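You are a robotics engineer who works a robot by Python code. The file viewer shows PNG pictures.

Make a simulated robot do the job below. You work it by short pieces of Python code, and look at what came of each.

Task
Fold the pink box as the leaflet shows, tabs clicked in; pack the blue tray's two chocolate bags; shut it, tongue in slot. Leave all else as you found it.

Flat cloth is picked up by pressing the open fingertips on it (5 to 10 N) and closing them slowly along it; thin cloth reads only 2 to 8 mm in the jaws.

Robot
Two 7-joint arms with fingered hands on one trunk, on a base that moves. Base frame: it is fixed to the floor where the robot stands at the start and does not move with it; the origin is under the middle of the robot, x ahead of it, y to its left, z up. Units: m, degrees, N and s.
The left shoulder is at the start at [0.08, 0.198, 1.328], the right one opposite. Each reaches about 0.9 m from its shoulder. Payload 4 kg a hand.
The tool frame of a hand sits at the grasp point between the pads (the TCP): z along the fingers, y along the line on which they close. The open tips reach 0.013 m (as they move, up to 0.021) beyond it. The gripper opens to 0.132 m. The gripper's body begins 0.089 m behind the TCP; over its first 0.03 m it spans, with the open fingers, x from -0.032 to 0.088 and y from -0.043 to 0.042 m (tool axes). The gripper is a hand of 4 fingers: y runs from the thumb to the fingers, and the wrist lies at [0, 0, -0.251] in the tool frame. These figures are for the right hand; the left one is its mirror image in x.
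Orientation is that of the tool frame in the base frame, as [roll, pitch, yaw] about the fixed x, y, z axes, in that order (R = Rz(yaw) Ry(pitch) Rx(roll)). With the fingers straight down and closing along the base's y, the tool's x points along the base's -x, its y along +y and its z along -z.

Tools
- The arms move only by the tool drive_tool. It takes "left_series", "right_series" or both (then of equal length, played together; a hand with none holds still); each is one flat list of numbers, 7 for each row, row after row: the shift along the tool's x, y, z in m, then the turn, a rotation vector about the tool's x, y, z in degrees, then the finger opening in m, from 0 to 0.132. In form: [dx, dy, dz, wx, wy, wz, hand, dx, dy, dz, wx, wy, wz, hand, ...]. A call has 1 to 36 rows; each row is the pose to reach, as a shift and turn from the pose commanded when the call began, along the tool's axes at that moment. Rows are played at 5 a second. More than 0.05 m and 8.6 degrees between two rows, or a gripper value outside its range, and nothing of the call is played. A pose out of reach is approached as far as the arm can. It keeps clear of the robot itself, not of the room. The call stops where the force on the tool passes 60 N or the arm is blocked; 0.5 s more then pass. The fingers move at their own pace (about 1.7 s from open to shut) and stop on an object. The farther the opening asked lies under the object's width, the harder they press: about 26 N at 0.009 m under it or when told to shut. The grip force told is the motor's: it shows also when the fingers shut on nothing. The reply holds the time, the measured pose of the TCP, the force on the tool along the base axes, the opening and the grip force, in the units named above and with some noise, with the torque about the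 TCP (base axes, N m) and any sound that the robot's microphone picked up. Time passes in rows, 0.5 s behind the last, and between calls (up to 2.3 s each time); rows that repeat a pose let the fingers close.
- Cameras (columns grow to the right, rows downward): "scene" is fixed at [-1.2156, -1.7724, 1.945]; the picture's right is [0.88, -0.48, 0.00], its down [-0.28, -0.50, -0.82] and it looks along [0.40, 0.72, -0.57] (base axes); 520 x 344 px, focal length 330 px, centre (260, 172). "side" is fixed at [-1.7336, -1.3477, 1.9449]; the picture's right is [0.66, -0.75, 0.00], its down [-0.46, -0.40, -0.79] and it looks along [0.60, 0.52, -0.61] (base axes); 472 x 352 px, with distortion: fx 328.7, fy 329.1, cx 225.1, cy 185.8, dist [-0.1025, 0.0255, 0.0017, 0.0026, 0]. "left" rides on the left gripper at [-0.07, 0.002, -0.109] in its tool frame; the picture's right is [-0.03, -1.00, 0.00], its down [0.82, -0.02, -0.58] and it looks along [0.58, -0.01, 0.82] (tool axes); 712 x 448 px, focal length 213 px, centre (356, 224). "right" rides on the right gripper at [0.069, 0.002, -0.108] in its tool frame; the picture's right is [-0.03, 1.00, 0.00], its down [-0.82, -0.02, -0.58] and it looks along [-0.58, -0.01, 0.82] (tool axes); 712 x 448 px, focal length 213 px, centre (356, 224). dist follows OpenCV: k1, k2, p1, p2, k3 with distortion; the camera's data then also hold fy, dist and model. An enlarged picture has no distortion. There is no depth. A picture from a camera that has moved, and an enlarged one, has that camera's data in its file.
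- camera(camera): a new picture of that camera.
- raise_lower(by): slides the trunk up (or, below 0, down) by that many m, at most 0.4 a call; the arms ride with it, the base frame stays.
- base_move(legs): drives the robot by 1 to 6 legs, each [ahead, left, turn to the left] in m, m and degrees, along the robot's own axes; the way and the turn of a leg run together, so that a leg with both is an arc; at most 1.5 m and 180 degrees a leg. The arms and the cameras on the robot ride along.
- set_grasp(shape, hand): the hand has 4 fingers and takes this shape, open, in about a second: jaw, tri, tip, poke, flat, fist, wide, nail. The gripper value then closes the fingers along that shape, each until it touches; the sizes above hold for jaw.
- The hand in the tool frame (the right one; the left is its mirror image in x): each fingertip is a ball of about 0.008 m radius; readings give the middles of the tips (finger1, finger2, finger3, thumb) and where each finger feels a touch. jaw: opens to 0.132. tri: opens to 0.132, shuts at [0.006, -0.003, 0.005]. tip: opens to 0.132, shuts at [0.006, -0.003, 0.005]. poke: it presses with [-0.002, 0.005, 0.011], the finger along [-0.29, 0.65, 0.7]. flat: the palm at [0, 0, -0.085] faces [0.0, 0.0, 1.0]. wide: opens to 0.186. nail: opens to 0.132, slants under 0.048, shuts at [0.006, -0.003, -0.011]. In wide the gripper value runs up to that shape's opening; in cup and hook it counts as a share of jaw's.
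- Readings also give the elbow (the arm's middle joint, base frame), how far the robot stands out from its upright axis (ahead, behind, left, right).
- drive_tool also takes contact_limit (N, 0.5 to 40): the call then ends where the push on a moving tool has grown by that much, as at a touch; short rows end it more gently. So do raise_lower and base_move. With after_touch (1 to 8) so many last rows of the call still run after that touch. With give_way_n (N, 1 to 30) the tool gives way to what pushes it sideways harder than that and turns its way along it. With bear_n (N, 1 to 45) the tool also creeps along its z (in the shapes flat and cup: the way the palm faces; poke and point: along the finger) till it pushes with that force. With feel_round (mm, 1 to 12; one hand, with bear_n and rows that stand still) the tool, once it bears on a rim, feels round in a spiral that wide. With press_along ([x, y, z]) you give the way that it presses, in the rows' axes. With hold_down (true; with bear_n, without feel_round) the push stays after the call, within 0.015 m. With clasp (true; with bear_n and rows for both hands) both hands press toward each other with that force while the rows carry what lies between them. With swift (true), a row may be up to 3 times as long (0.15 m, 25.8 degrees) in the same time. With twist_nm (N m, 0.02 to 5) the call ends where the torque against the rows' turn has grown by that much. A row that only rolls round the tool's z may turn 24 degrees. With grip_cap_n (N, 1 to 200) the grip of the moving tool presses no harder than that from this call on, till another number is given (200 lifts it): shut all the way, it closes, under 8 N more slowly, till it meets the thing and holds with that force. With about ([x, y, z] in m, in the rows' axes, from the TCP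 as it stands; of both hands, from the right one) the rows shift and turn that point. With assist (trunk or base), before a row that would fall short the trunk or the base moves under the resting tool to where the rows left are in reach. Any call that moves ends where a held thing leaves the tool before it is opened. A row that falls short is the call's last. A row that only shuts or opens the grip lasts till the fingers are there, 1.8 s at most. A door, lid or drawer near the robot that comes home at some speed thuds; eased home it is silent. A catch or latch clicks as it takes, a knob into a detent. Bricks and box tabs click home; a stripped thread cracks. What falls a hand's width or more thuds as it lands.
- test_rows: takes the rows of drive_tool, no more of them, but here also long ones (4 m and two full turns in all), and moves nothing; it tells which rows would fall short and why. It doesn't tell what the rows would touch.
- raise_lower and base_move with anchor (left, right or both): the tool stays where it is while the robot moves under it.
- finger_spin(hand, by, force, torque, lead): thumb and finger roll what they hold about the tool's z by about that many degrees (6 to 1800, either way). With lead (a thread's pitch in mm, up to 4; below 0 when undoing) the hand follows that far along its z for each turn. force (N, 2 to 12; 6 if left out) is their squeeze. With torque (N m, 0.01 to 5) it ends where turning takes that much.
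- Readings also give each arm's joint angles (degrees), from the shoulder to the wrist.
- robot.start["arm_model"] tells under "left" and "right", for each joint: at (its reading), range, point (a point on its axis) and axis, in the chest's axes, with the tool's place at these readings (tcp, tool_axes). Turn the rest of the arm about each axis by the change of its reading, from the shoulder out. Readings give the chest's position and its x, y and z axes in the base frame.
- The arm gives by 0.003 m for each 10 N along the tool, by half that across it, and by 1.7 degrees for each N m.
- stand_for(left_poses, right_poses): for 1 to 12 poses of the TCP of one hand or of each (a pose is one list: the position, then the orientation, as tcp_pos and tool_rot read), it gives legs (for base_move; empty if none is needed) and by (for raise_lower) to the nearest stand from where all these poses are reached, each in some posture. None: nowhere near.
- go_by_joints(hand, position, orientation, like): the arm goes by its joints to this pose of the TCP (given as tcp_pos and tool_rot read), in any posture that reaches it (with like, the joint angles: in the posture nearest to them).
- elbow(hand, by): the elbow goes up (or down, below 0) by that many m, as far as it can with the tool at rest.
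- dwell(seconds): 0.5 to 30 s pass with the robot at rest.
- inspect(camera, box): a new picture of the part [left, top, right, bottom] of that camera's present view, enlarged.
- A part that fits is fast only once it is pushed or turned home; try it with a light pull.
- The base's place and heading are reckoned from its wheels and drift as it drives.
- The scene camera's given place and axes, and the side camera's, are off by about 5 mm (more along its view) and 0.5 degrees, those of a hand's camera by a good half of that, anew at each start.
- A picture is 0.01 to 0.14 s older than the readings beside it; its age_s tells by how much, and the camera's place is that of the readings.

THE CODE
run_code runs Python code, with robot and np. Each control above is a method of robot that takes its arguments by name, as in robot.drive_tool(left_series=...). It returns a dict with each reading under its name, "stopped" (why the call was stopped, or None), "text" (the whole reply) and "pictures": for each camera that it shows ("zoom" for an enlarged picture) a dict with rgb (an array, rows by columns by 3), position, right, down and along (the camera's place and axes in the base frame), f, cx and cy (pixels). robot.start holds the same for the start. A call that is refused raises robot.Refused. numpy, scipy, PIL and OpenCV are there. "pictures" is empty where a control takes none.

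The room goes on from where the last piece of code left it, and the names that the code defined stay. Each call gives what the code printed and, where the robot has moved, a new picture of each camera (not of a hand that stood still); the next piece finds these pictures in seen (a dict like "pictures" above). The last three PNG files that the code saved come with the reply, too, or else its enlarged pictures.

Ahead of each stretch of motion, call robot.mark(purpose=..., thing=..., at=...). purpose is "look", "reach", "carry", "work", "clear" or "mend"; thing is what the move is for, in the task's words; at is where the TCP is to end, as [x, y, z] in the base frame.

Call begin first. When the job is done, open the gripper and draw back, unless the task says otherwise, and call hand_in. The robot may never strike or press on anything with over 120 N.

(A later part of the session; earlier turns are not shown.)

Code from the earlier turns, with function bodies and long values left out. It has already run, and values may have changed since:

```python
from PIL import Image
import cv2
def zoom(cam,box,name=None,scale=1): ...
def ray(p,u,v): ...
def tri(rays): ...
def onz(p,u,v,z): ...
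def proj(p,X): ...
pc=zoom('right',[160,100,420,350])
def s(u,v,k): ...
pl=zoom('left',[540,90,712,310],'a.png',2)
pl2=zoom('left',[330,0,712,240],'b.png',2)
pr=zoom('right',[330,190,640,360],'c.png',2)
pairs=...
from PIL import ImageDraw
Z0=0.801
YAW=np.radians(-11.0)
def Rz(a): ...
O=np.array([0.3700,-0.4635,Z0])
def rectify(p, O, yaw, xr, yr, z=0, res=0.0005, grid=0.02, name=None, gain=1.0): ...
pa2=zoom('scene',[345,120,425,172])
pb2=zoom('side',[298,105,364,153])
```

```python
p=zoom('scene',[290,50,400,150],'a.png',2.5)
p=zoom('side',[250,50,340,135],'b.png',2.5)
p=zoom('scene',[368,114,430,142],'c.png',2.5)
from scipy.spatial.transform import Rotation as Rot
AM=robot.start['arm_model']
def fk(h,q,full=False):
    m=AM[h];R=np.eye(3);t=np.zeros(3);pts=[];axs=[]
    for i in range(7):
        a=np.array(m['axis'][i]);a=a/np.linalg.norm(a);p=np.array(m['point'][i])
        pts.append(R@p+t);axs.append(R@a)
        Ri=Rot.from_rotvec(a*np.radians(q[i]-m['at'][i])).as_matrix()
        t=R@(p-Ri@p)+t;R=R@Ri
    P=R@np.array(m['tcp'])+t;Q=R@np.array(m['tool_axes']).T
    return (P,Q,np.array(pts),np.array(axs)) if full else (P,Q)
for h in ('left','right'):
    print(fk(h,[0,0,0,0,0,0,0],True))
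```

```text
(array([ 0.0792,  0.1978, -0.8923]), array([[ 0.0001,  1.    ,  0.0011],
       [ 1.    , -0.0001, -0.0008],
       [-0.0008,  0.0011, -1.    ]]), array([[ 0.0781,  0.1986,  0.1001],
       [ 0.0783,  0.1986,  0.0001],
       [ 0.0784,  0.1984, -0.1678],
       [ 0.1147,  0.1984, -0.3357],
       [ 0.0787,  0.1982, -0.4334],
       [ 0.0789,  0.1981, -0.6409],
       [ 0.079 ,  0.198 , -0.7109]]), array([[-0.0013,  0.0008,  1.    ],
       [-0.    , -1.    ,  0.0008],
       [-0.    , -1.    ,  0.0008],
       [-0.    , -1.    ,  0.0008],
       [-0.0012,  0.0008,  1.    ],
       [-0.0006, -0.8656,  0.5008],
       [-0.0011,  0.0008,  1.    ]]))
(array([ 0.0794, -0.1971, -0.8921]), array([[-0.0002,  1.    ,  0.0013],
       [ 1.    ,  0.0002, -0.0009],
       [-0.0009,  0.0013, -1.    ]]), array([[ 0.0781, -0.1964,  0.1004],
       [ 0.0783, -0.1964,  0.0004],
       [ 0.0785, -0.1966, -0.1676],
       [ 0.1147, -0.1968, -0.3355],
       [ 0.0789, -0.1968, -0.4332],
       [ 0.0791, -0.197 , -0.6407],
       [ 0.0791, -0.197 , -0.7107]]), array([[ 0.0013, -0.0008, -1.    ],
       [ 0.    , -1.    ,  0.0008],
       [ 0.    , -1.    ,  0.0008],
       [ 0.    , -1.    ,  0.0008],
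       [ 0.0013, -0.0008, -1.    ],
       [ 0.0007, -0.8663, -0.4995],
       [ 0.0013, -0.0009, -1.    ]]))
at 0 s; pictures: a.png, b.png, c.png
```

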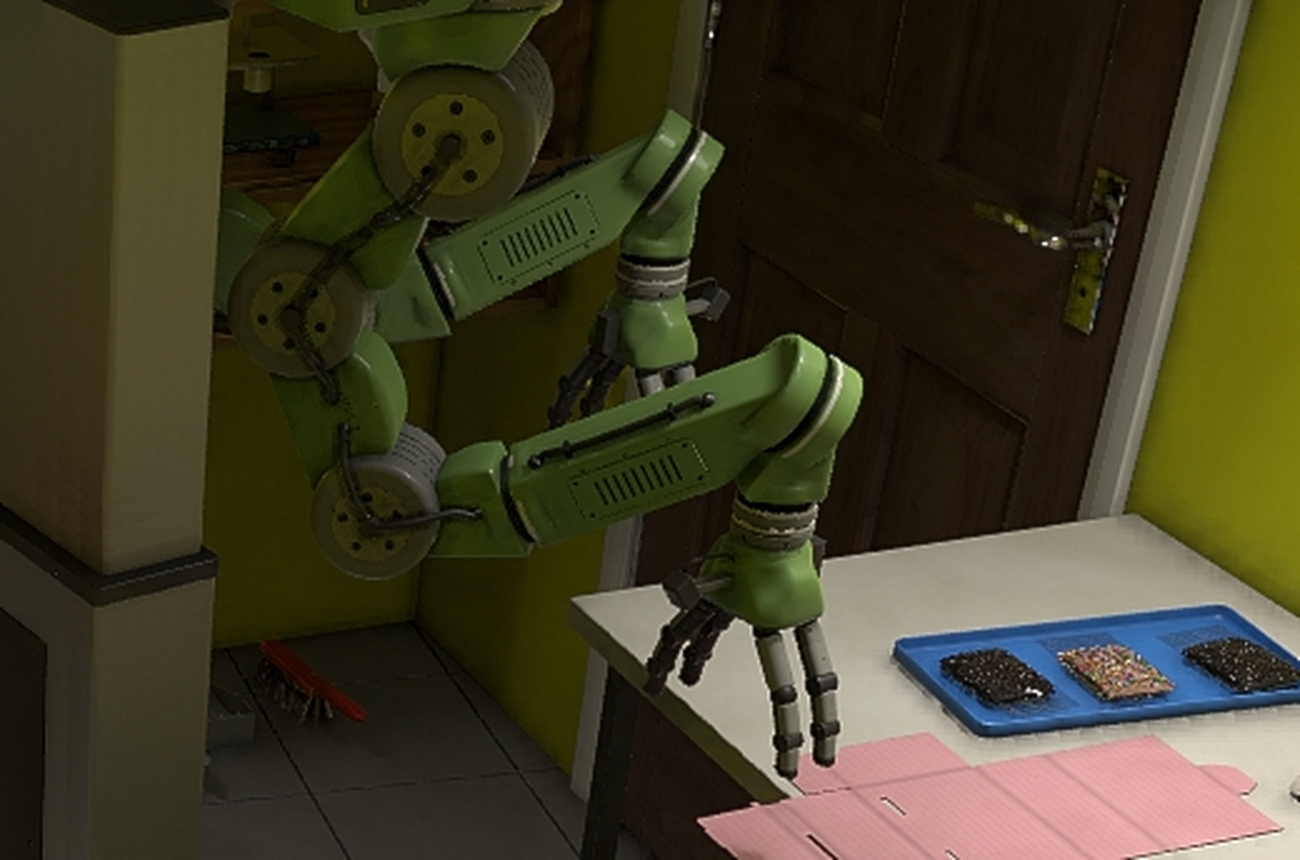

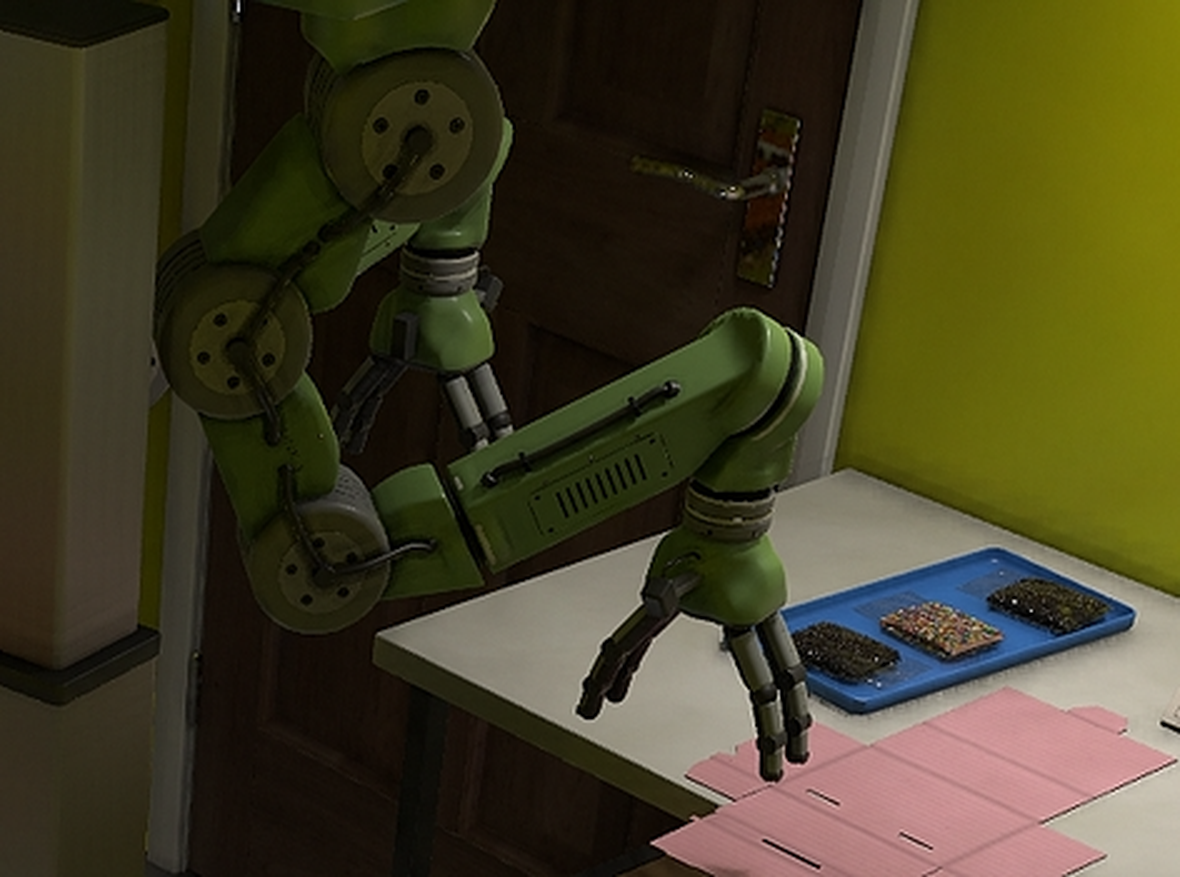

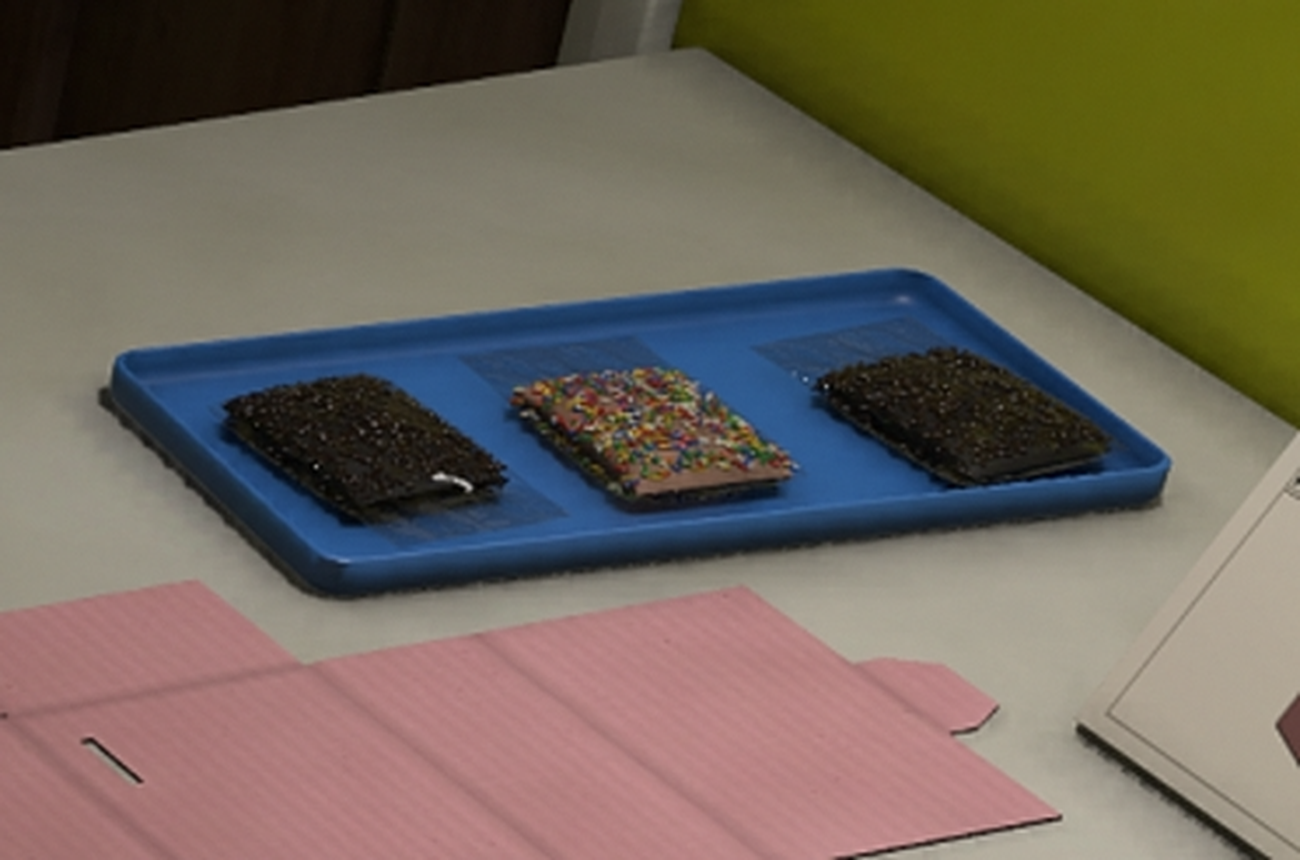

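```python
from scipy.optimize import least_squares
def Rx(a): return Rot.from_rotvec([a,0,0]).as_matrix()
def Ry(a): return Rot.from_rotvec([0,a,0]).as_matrix()
rad=np.radians
def rpy2R(r): return Rot.from_euler('xyz',r,degrees=True).as_matrix()
def R2rpy(R): return Rot.from_matrix(R).as_euler('xyz',degrees=True)
DOWN=np.diag([-1.,1.,-1.])
def ik(h,P,R,chest,Rc,q0):
    Pc=Rc.T@(P-chest);Qc=Rc.T@R
    lo,hi=np.array(AM[h]['range']).T
    def f(q):
        p,Q=fk(h,q)
        return np.r_[(p-Pc)*1000,Rot.from_matrix(Q@Qc.T).as_rotvec()*200,(q-q0)*0.003]
    r=least_squares(f,np.clip(q0,lo+1.1,hi-1.1),bounds=(lo+1,hi-1),max_nfev=60)
    return r.x,np.linalg.norm(r.fun[:6])
# finger joints in tool frame from right camera
st=robot.start
Rt=rpy2R(st['right_tool_rot']);Pt=np.array(st['right_tcp_pos'])
for uv in [(757,25),(827,185)]:
    o,d=ray(pr,*s(*uv,2));o=Rt.T@(o-Pt);d=Rt.T@d
    print([o+d*(x-o[0])/d[0] for x in (0.027,0.029)])
qL=np.array(AM['left']['at']);qR=np.array(AM['right']['at'])
for sx in (-0.45,-0.41,-0.38):
    chest=np.array([sx,0.02,1.328-Z0]);print('stand',sx)
    tests=[('left','hold',[0.14,0,0.013],Rz(rad(90))@DOWN),('left','hold2',[0.05,0,0.013],Rz(rad(90))@DOWN),
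    ('right','flap',[-0.08,-0.125,-0.01],Rx(rad(35))@DOWN),('right','flap2',[-0.08,-0.06,0.045],Rx(rad(35))@DOWN),
    ('right','front',[-0.14,-0.06,-0.02],Rx(rad(35))@DOWN),
    ('left','flap',[-0.08,0.125,-0.01],Rx(rad(-35))@Rz(rad(180))@DOWN),
    ('left','bag1',[0.218,0.185,0.015],Rz(rad(90))@DOWN),('left','bag3',[0.425,0.16,0.015],Ry(rad(-15))@Rz(rad(90))@DOWN)]
    for h,n,P,R in tests:
        q,e=ik(h,np.array(P),R,chest,np.eye(3),qL+np.array([0,0,0,0,0,-20,120]) if h=='left' else qR+np.array([-50,30,0,0,0,-20,0]))
        print(h,n,np.round(q),round(e,1))
```

```text
[array([ 0.027 ,  0.0651, -0.0182]), array([ 0.029 ,  0.0621, -0.0225])]
[array([ 0.027 ,  0.0552, -0.0471]), array([ 0.029 ,  0.0527, -0.05  ])]
stand -0.45
left hold [-23.  37.  12.  39. 146. 107. -11.] 0.0
left hold2 [-27.  12.  27.  59. 138. 122. -15.] 0.0
right flap [ 17.  -0. -12. 111. 163. 137.  29.] 1.6
right flap2 [  5.  -1. -12. 122. 163. 140.  43.] 2.0
right front [  5.  -9. -12. 120. 163. 133.  41.] 24.7
left flap [  9.   0. -12. 112. 163. 135.  38.] 14.1
left bag1 [ -3.  61.  -7.  22. 153.  91. -24.] 0.0
left bag3 [ -5.  66. -12.  19. 163.  48.  -5.] 102.2
stand -0.41
left hold [-25.  24.  21.  49. 142. 115. -13.] 0.0
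left hold2 [-30.   3.  31.  67. 135. 126. -15.] 0.0
right flap [ 20. -18.  10. 105. 163. 136.  26.] 0.0
right flap2 [  6.  -8. -12. 128. 163. 140.  42.] 1.9
right front [  7. -15. -12. 124. 163. 133.  38.] 26.0
left flap [ 11.  -7. -12. 118. 163. 135.  36.] 12.7
left bag1 [ -3.  35.  15.  40. 145. 108. -31.] 0.0
left bag3 [ -5.  65. -12.  19. 163.  53.  -7.] 72.8
stand -0.38
left hold [-26.  16.  25.  55. 139. 119. -14.] 0.0
left hold2 [-32.  -3.  33.  72. 134. 129. -14.] 0.0
right flap [ 23. -29.  21. 102. 163. 135.  23.] 0.0
right flap2 [  7. -13. -12. 132. 163. 139.  41.] 2.6
right front [ 10. -20. -12. 127. 163. 134.  34.] 27.2
left flap [ 12. -12. -12. 122. 163. 135.  34.] 12.2
left bag1 [ -4.  24.  22.  48. 142. 115. -34.] 0.0
left bag3 [ -5.  65. -12.  19. 163.  56.  -9.] 51.5
at 0 s; pictures: none, as the robot has not moved
```

```python
tgt=O+Rz(YAW)@np.array([-0.42,0.02,0])
x0,y0,h0=st['robot x, y, heading']
th=rad(-11.5-h0)
d=Rz(-rad(h0))@(tgt-np.array([x0,y0,tgt[2]]))
v=Rz(-th/2)@d/(np.sin(th/2)/(th/2))
print(tgt,v)
robot.mark(purpose='reach',thing='pink box',at=[0.41,-0.45,0.927])
r=robot.base_move(legs=[[float(v[0]),float(v[1]),float(np.degrees(th))]])
print(r['text']);last=r
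```

```text
[-0.0385 -0.3637  0.801 ] [ 0.0033 -0.3673  0.    ]
clock: 2.7
left_tcp_pos: [0.422, -0.4617, 0.9275]
left_tool_rot: [179.9, -0.1, 168.9]
left_force: [-1.3, -1.7, 0.4]
left_wrist_torque: [0.01, 0.0, -0.03]
left_width: 0.132
left_finger_force: 0.1
left_shape: jaw
left_fingertips: [[-0.0178, 0.0738, 0.0051], [0.0178, 0.0746, 0.005], [0.0183, -0.0737, 0.0055], [-0.0184, -0.0738, 0.0055]]
left_joint angles: [-28.2, -0.9, 46.5, 72.2, 106.4, 163.2, -135.4]
left_elbow: [0.1994, -0.2796, 1.0695]
right_tcp_pos: [0.1486, -0.7892, 0.8995]
right_tool_rot: [-180.0, -0.2, 168.8]
right_force: [-0.3, -0.6, 0.8]
right_wrist_torque: [-0.03, 0.0, 0.02]
right_width: 0.132
right_finger_force: 0.1
right_shape: jaw
right_fingertips: [[0.0181, 0.0738, 0.0051], [-0.018, 0.0745, 0.005], [-0.0179, -0.0744, 0.0046], [0.0177, -0.0736, 0.0049]]
right_joint angles: [46.4, -37.9, 49.8, 106.1, 105.9, 163.7, -30.5]
right_elbow: [-0.0066, -0.5497, 1.0401]
trunk travel left (down, up): [-0.738, 0.102]
robot x, y, heading: [-0.0255, -0.3697, -11.3]
stands out: [0.554, 0.275, 0.291, 0.463]
chest position: [-0.0267, -0.3672, 1.3278]
chest axes: [[0.9811, -0.1937, -0.0013], [0.1937, 0.9811, -0.0011], [0.0014, 0.0008, 1.0]]
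at 3 s; pictures: scene, right, left, side
```

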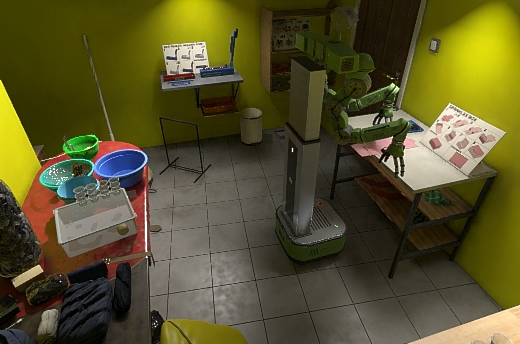

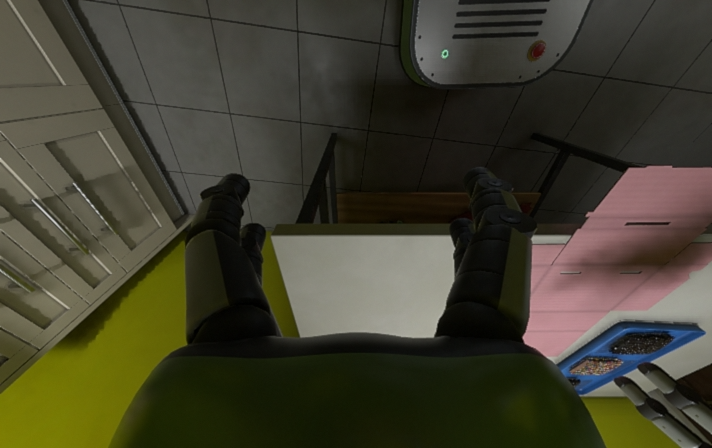

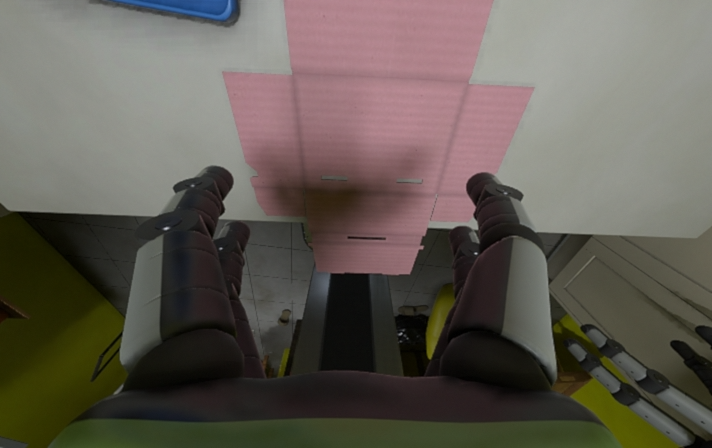

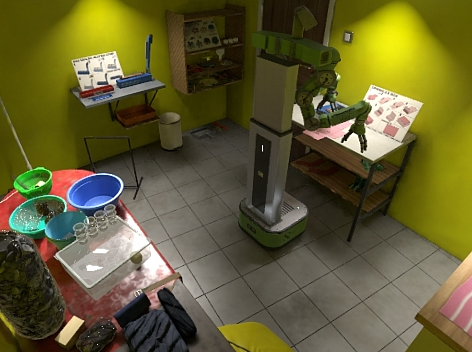

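```python
pl3=zoom('left',[205,55,545,285],'a.png',2)
pr3=zoom('right',[520,150,712,400],'b.png',2)
rectify(pl3,O,YAW,(-0.17,0.16),(-0.18,0.18),res=0.0003,name='c.png',gain=1.3)
```

```text
at 3 s; pictures: a.png, b.png, c.png
```

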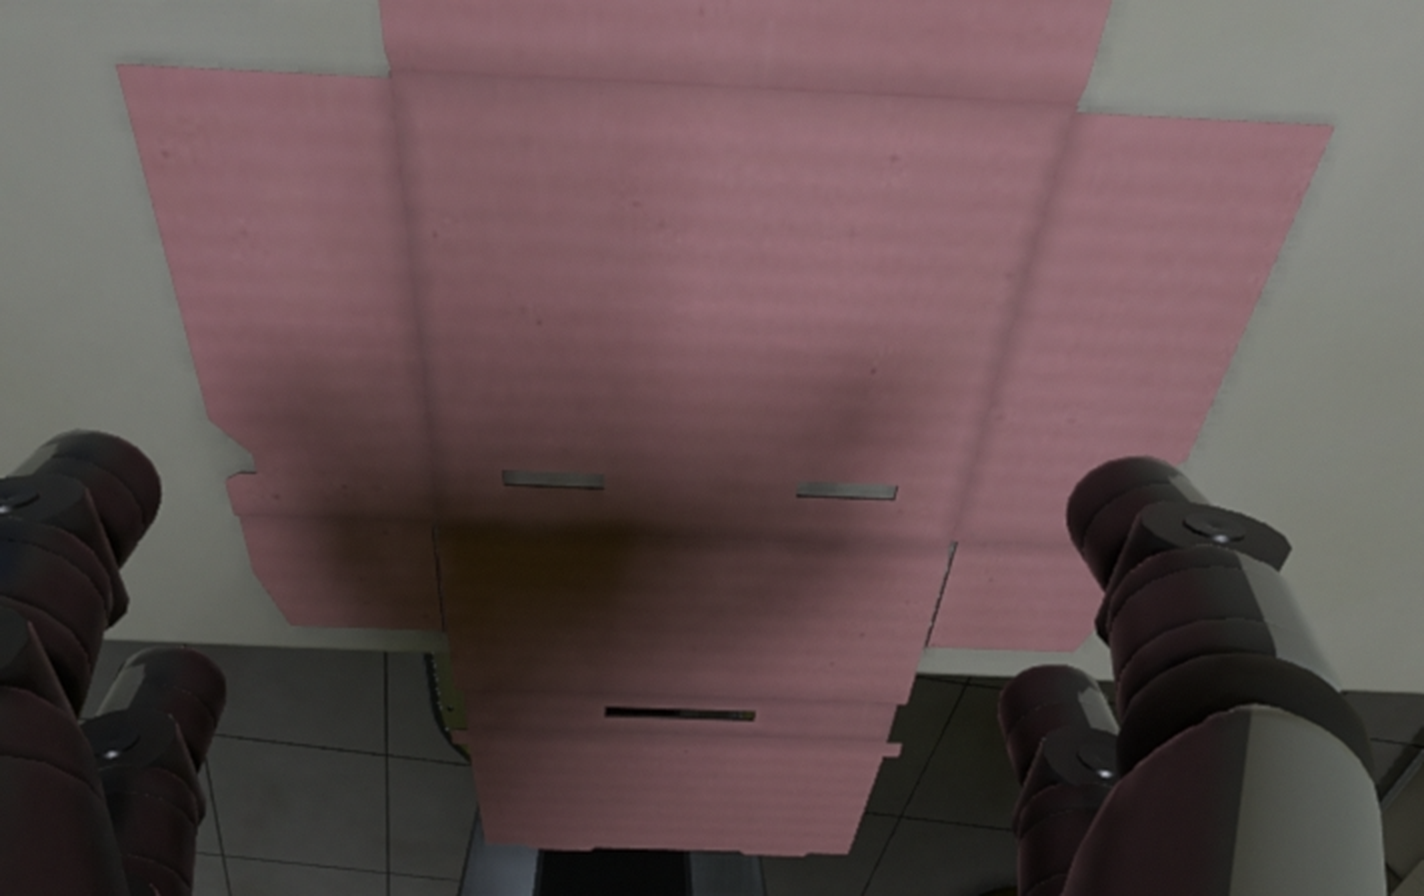

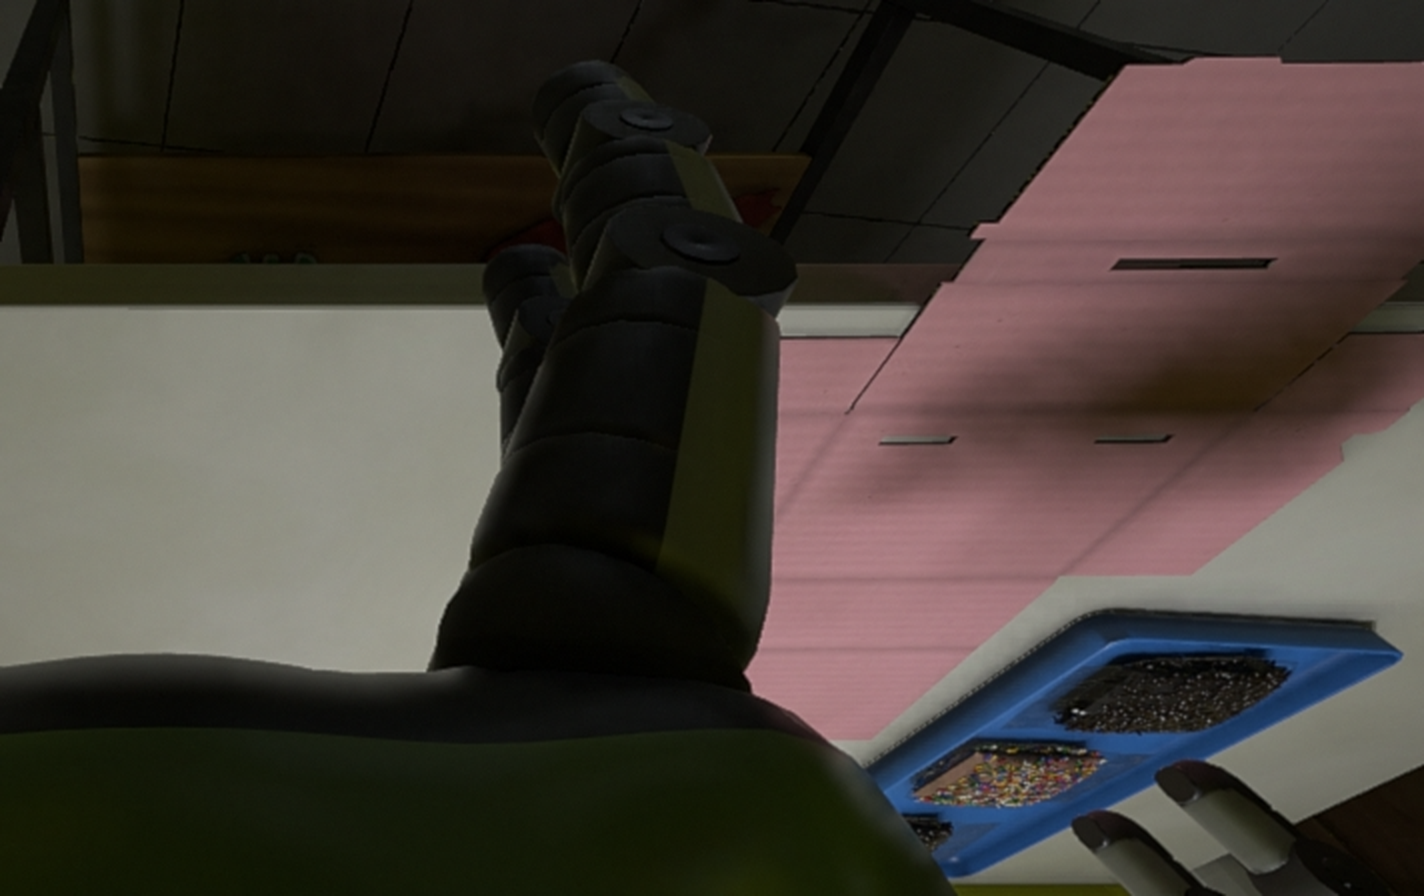

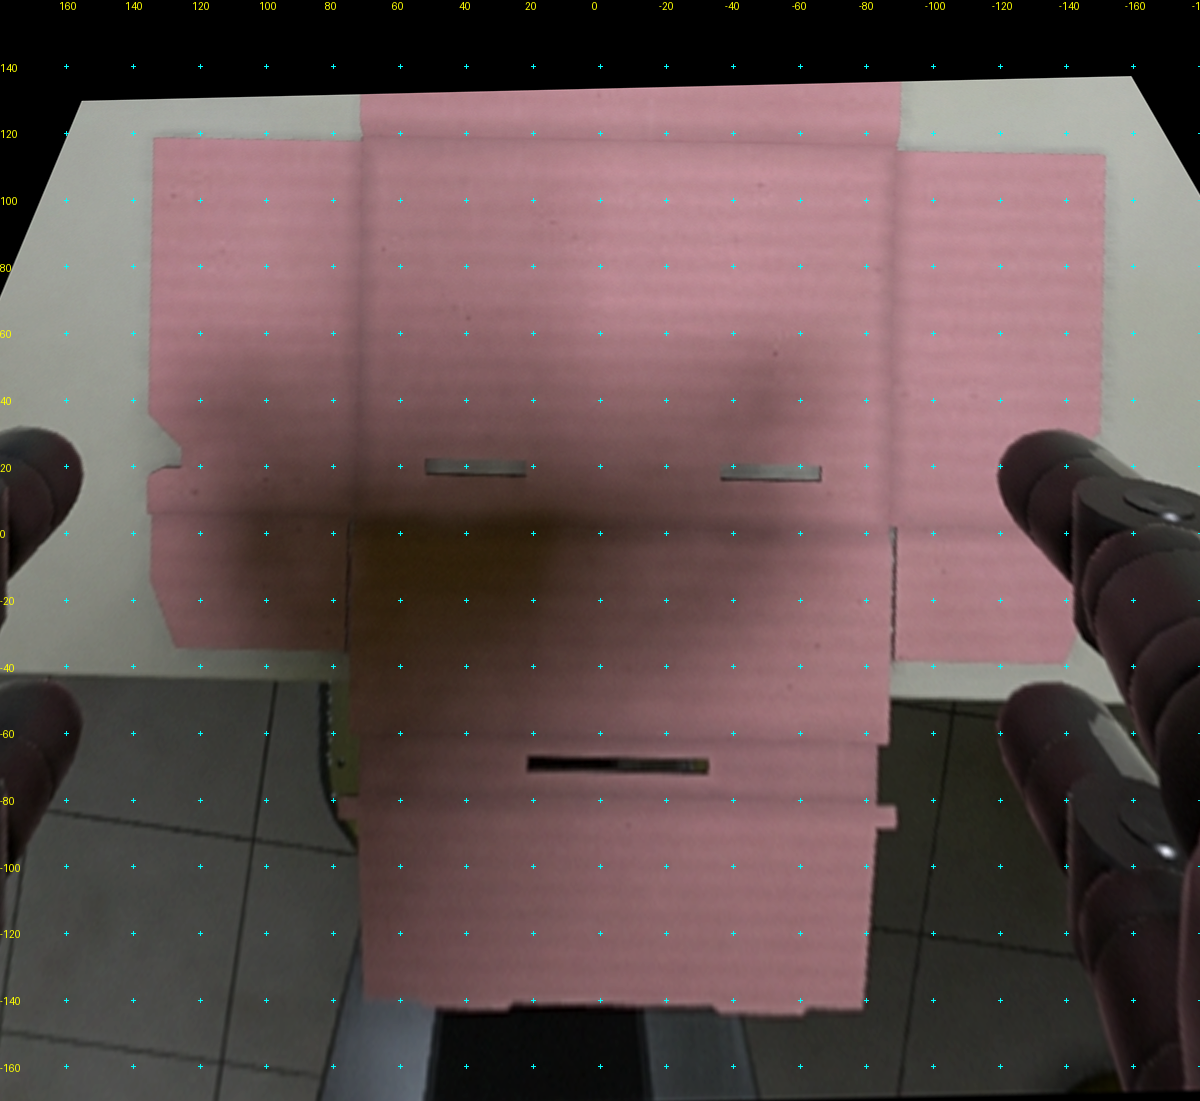

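```python
robot.mark(purpose='reach',thing='pink box',at=[0.1486,-0.7892,0.8995])
r=robot.set_grasp(shape='poke',hand='right');print(r['text']);last=r
p=zoom('scene',[380,128,420,182],'a.png',2)
p=zoom('side',[335,110,380,158],'b.png',2)
Image.fromarray(robot.camera(camera='right')['pictures']['right']['rgb']).resize((1424,896),Image.LANCZOS).save('c.png')
```

```text
clock: 4.3
left_tcp_pos: [0.4215, -0.4651, 0.9272]
left_tool_rot: [179.8, -0.1, 168.8]
left_force: [-0.3, -0.5, 0.4]
left_wrist_torque: [-0.03, -0.02, 0.01]
left_width: 0.132
left_finger_force: 0.0
left_shape: jaw
left_fingertips: [[-0.0178, 0.0738, 0.0051], [0.0178, 0.0746, 0.005], [0.0183, -0.0737, 0.0055], [-0.0184, -0.0738, 0.0055]]
left_joint angles: [-28.3, -0.9, 46.5, 72.2, 106.4, 163.3, -135.3]
left_elbow: [0.1971, -0.2815, 1.0666]
right_tcp_pos: [0.1489, -0.792, 0.8984]
right_tool_rot: [179.9, -0.2, 168.8]
right_force: [-1.0, -1.1, 0.4]
right_wrist_torque: [-0.04, 0.01, -0.01]
right_width: 0.0
right_finger_force: 0.1
right_shape: poke
right_fingertips: [[0.0178, 0.0097, -0.0319], [-0.0186, 0.0094, -0.0313], [-0.0177, -0.0086, -0.0297], [0.0009, 0.004, 0.0052]]
right_joint angles: [46.5, -37.8, 49.8, 106.0, 106.0, 163.7, -30.5]
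right_elbow: [-0.008, -0.5493, 1.0377]
trunk travel left (down, up): [-0.738, 0.102]
robot x, y, heading: [-0.0255, -0.3699, -11.3]
stands out: [0.554, 0.275, 0.289, 0.452]
chest position: [-0.027, -0.3687, 1.3283]
chest axes: [[0.9811, -0.1937, -0.0013], [0.1937, 0.9811, 0.0008], [0.0011, -0.0011, 1.0]]
at 4 s; pictures: scene, right, side, a.png, b.png, c.png
```

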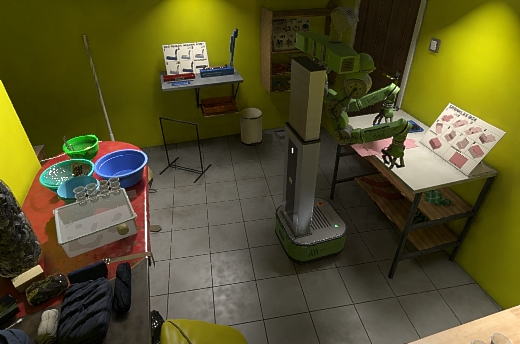

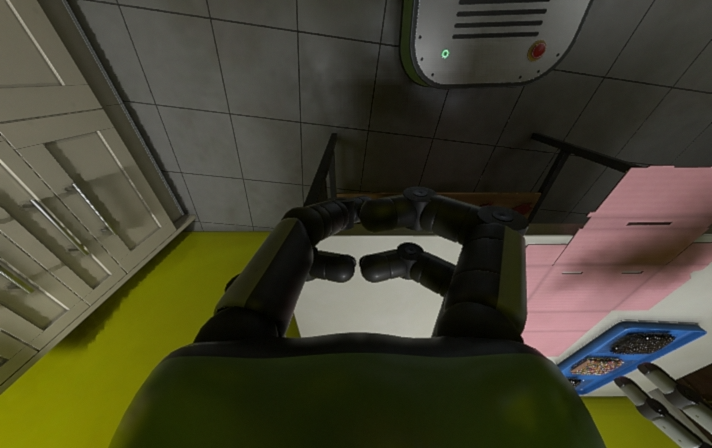

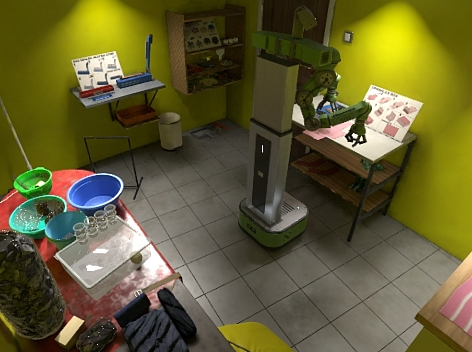

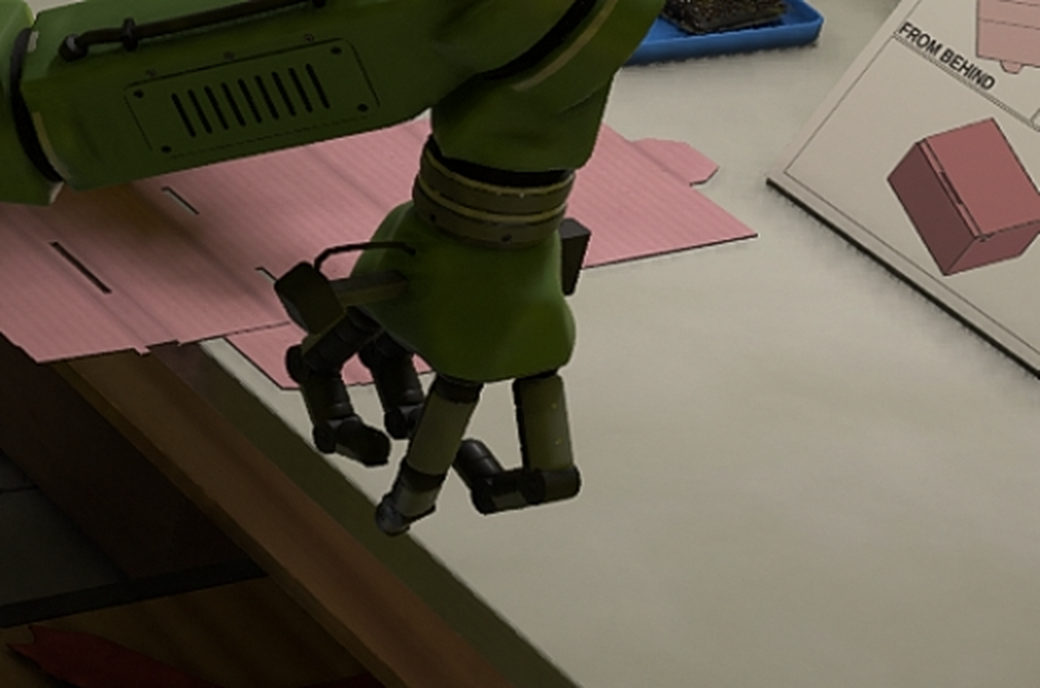

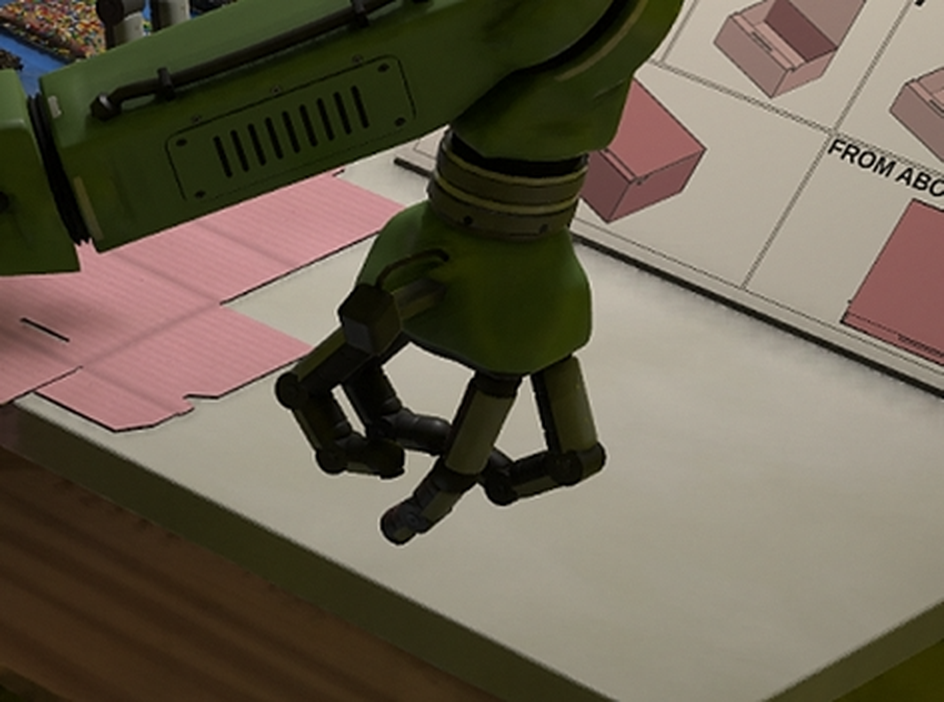

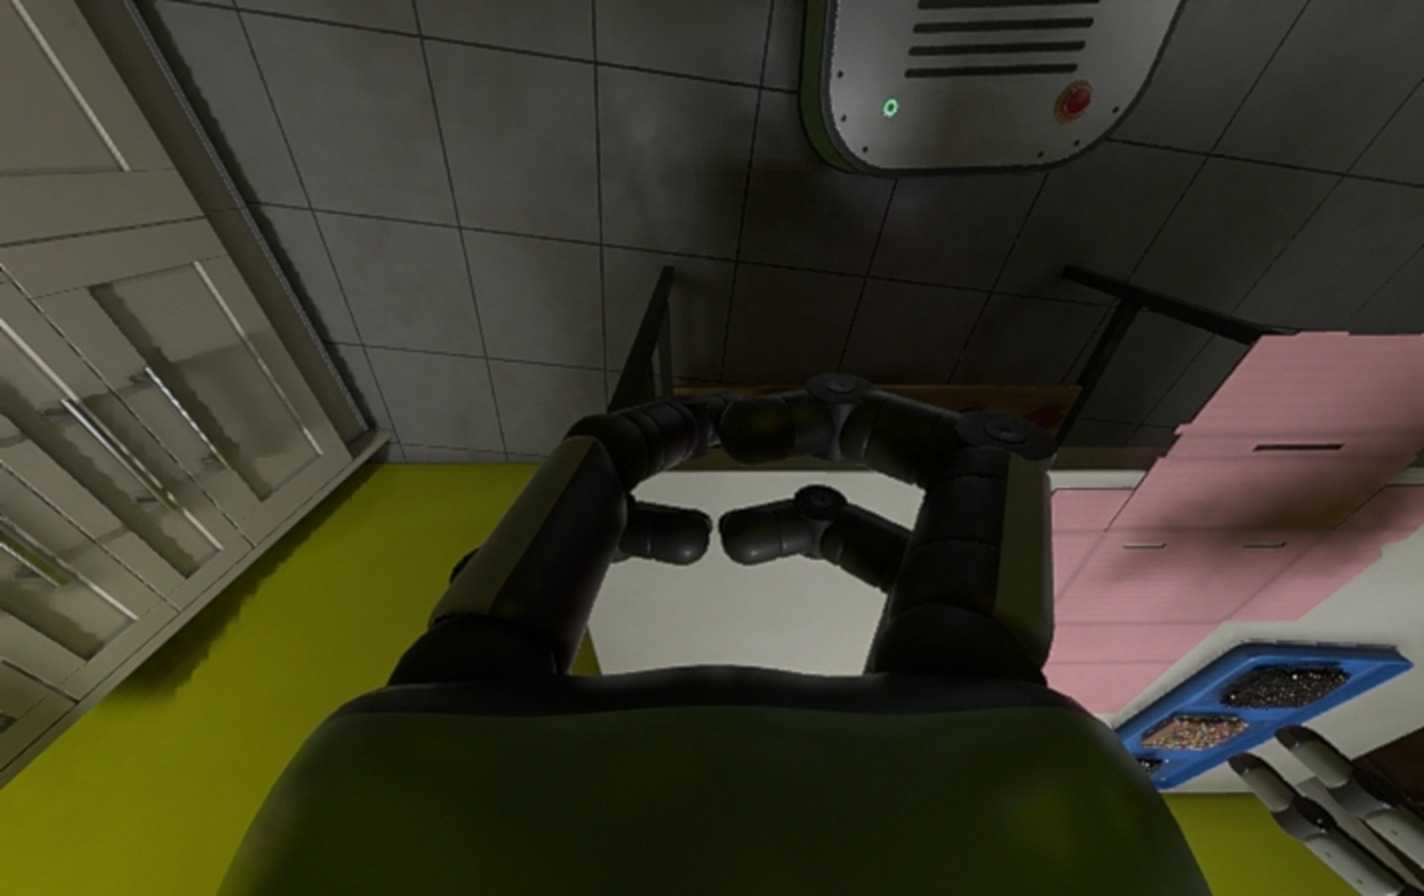

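```python
robot.mark(purpose='reach',thing='pink box',at=[0.1486,-0.7892,0.8995])
r=robot.set_grasp(shape='wide',hand='right')
r=robot.set_grasp(shape='wide',hand='left');print(r['text']);last=r
rr=robot.camera(camera='right');print(rr.keys())
pr4=rr['pictures']['right']
Image.fromarray(pr4['rgb']).resize((1424,896),Image.LANCZOS).save('a.png')
pl4=zoom('left',[205,55,545,285],'b.png',2)
ps4=zoom('side',[330,110,385,160],'c.png',2)
```

```text
clock: 6.1
left_tcp_pos: [0.4215, -0.4651, 0.9272]
left_tool_rot: [179.8, -0.1, 168.8]
left_force: [0.3, 1.5, -0.4]
left_wrist_torque: [0.01, 0.0, 0.0]
left_width: 0.186
left_finger_force: 0.1
left_shape: wide
left_fingertips: [[-0.0179, 0.1022, -0.0115], [0.0177, 0.1023, -0.012], [0.018, -0.1025, -0.0127], [-0.0179, -0.1015, -0.0144]]
left_joint angles: [-28.3, -0.9, 46.5, 72.2, 106.4, 163.3, -135.3]
left_elbow: [0.1971, -0.2815, 1.0666]
right_tcp_pos: [0.1489, -0.792, 0.8984]
right_tool_rot: [179.9, -0.2, 168.8]
right_force: [-0.8, 0.4, -0.5]
right_wrist_torque: [-0.01, -0.04, -0.01]
right_width: 0.1853
right_finger_force: 0.1
right_shape: wide
right_fingertips: [[0.0176, 0.1006, -0.0117], [-0.018, 0.1021, -0.0123], [-0.0173, -0.1021, -0.0132], [0.0172, -0.1014, -0.0141]]
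right_joint angles: [46.5, -37.8, 49.8, 106.0, 106.0, 163.7, -30.5]
right_elbow: [-0.008, -0.5493, 1.0377]
trunk travel left (down, up): [-0.738, 0.102]
robot x, y, heading: [-0.0255, -0.3699, -11.3]
stands out: [0.554, 0.275, 0.289, 0.495]
chest position: [-0.027, -0.3686, 1.3283]
chest axes: [[0.9811, -0.1937, -0.0013], [0.1937, 0.9811, 0.0008], [0.0011, -0.001, 1.0]]
dict_keys(['stopped', 'text', 'taken', 'pictures'])
at 6 s; pictures: scene, right, left, side, a.png, b.png, c.png
```

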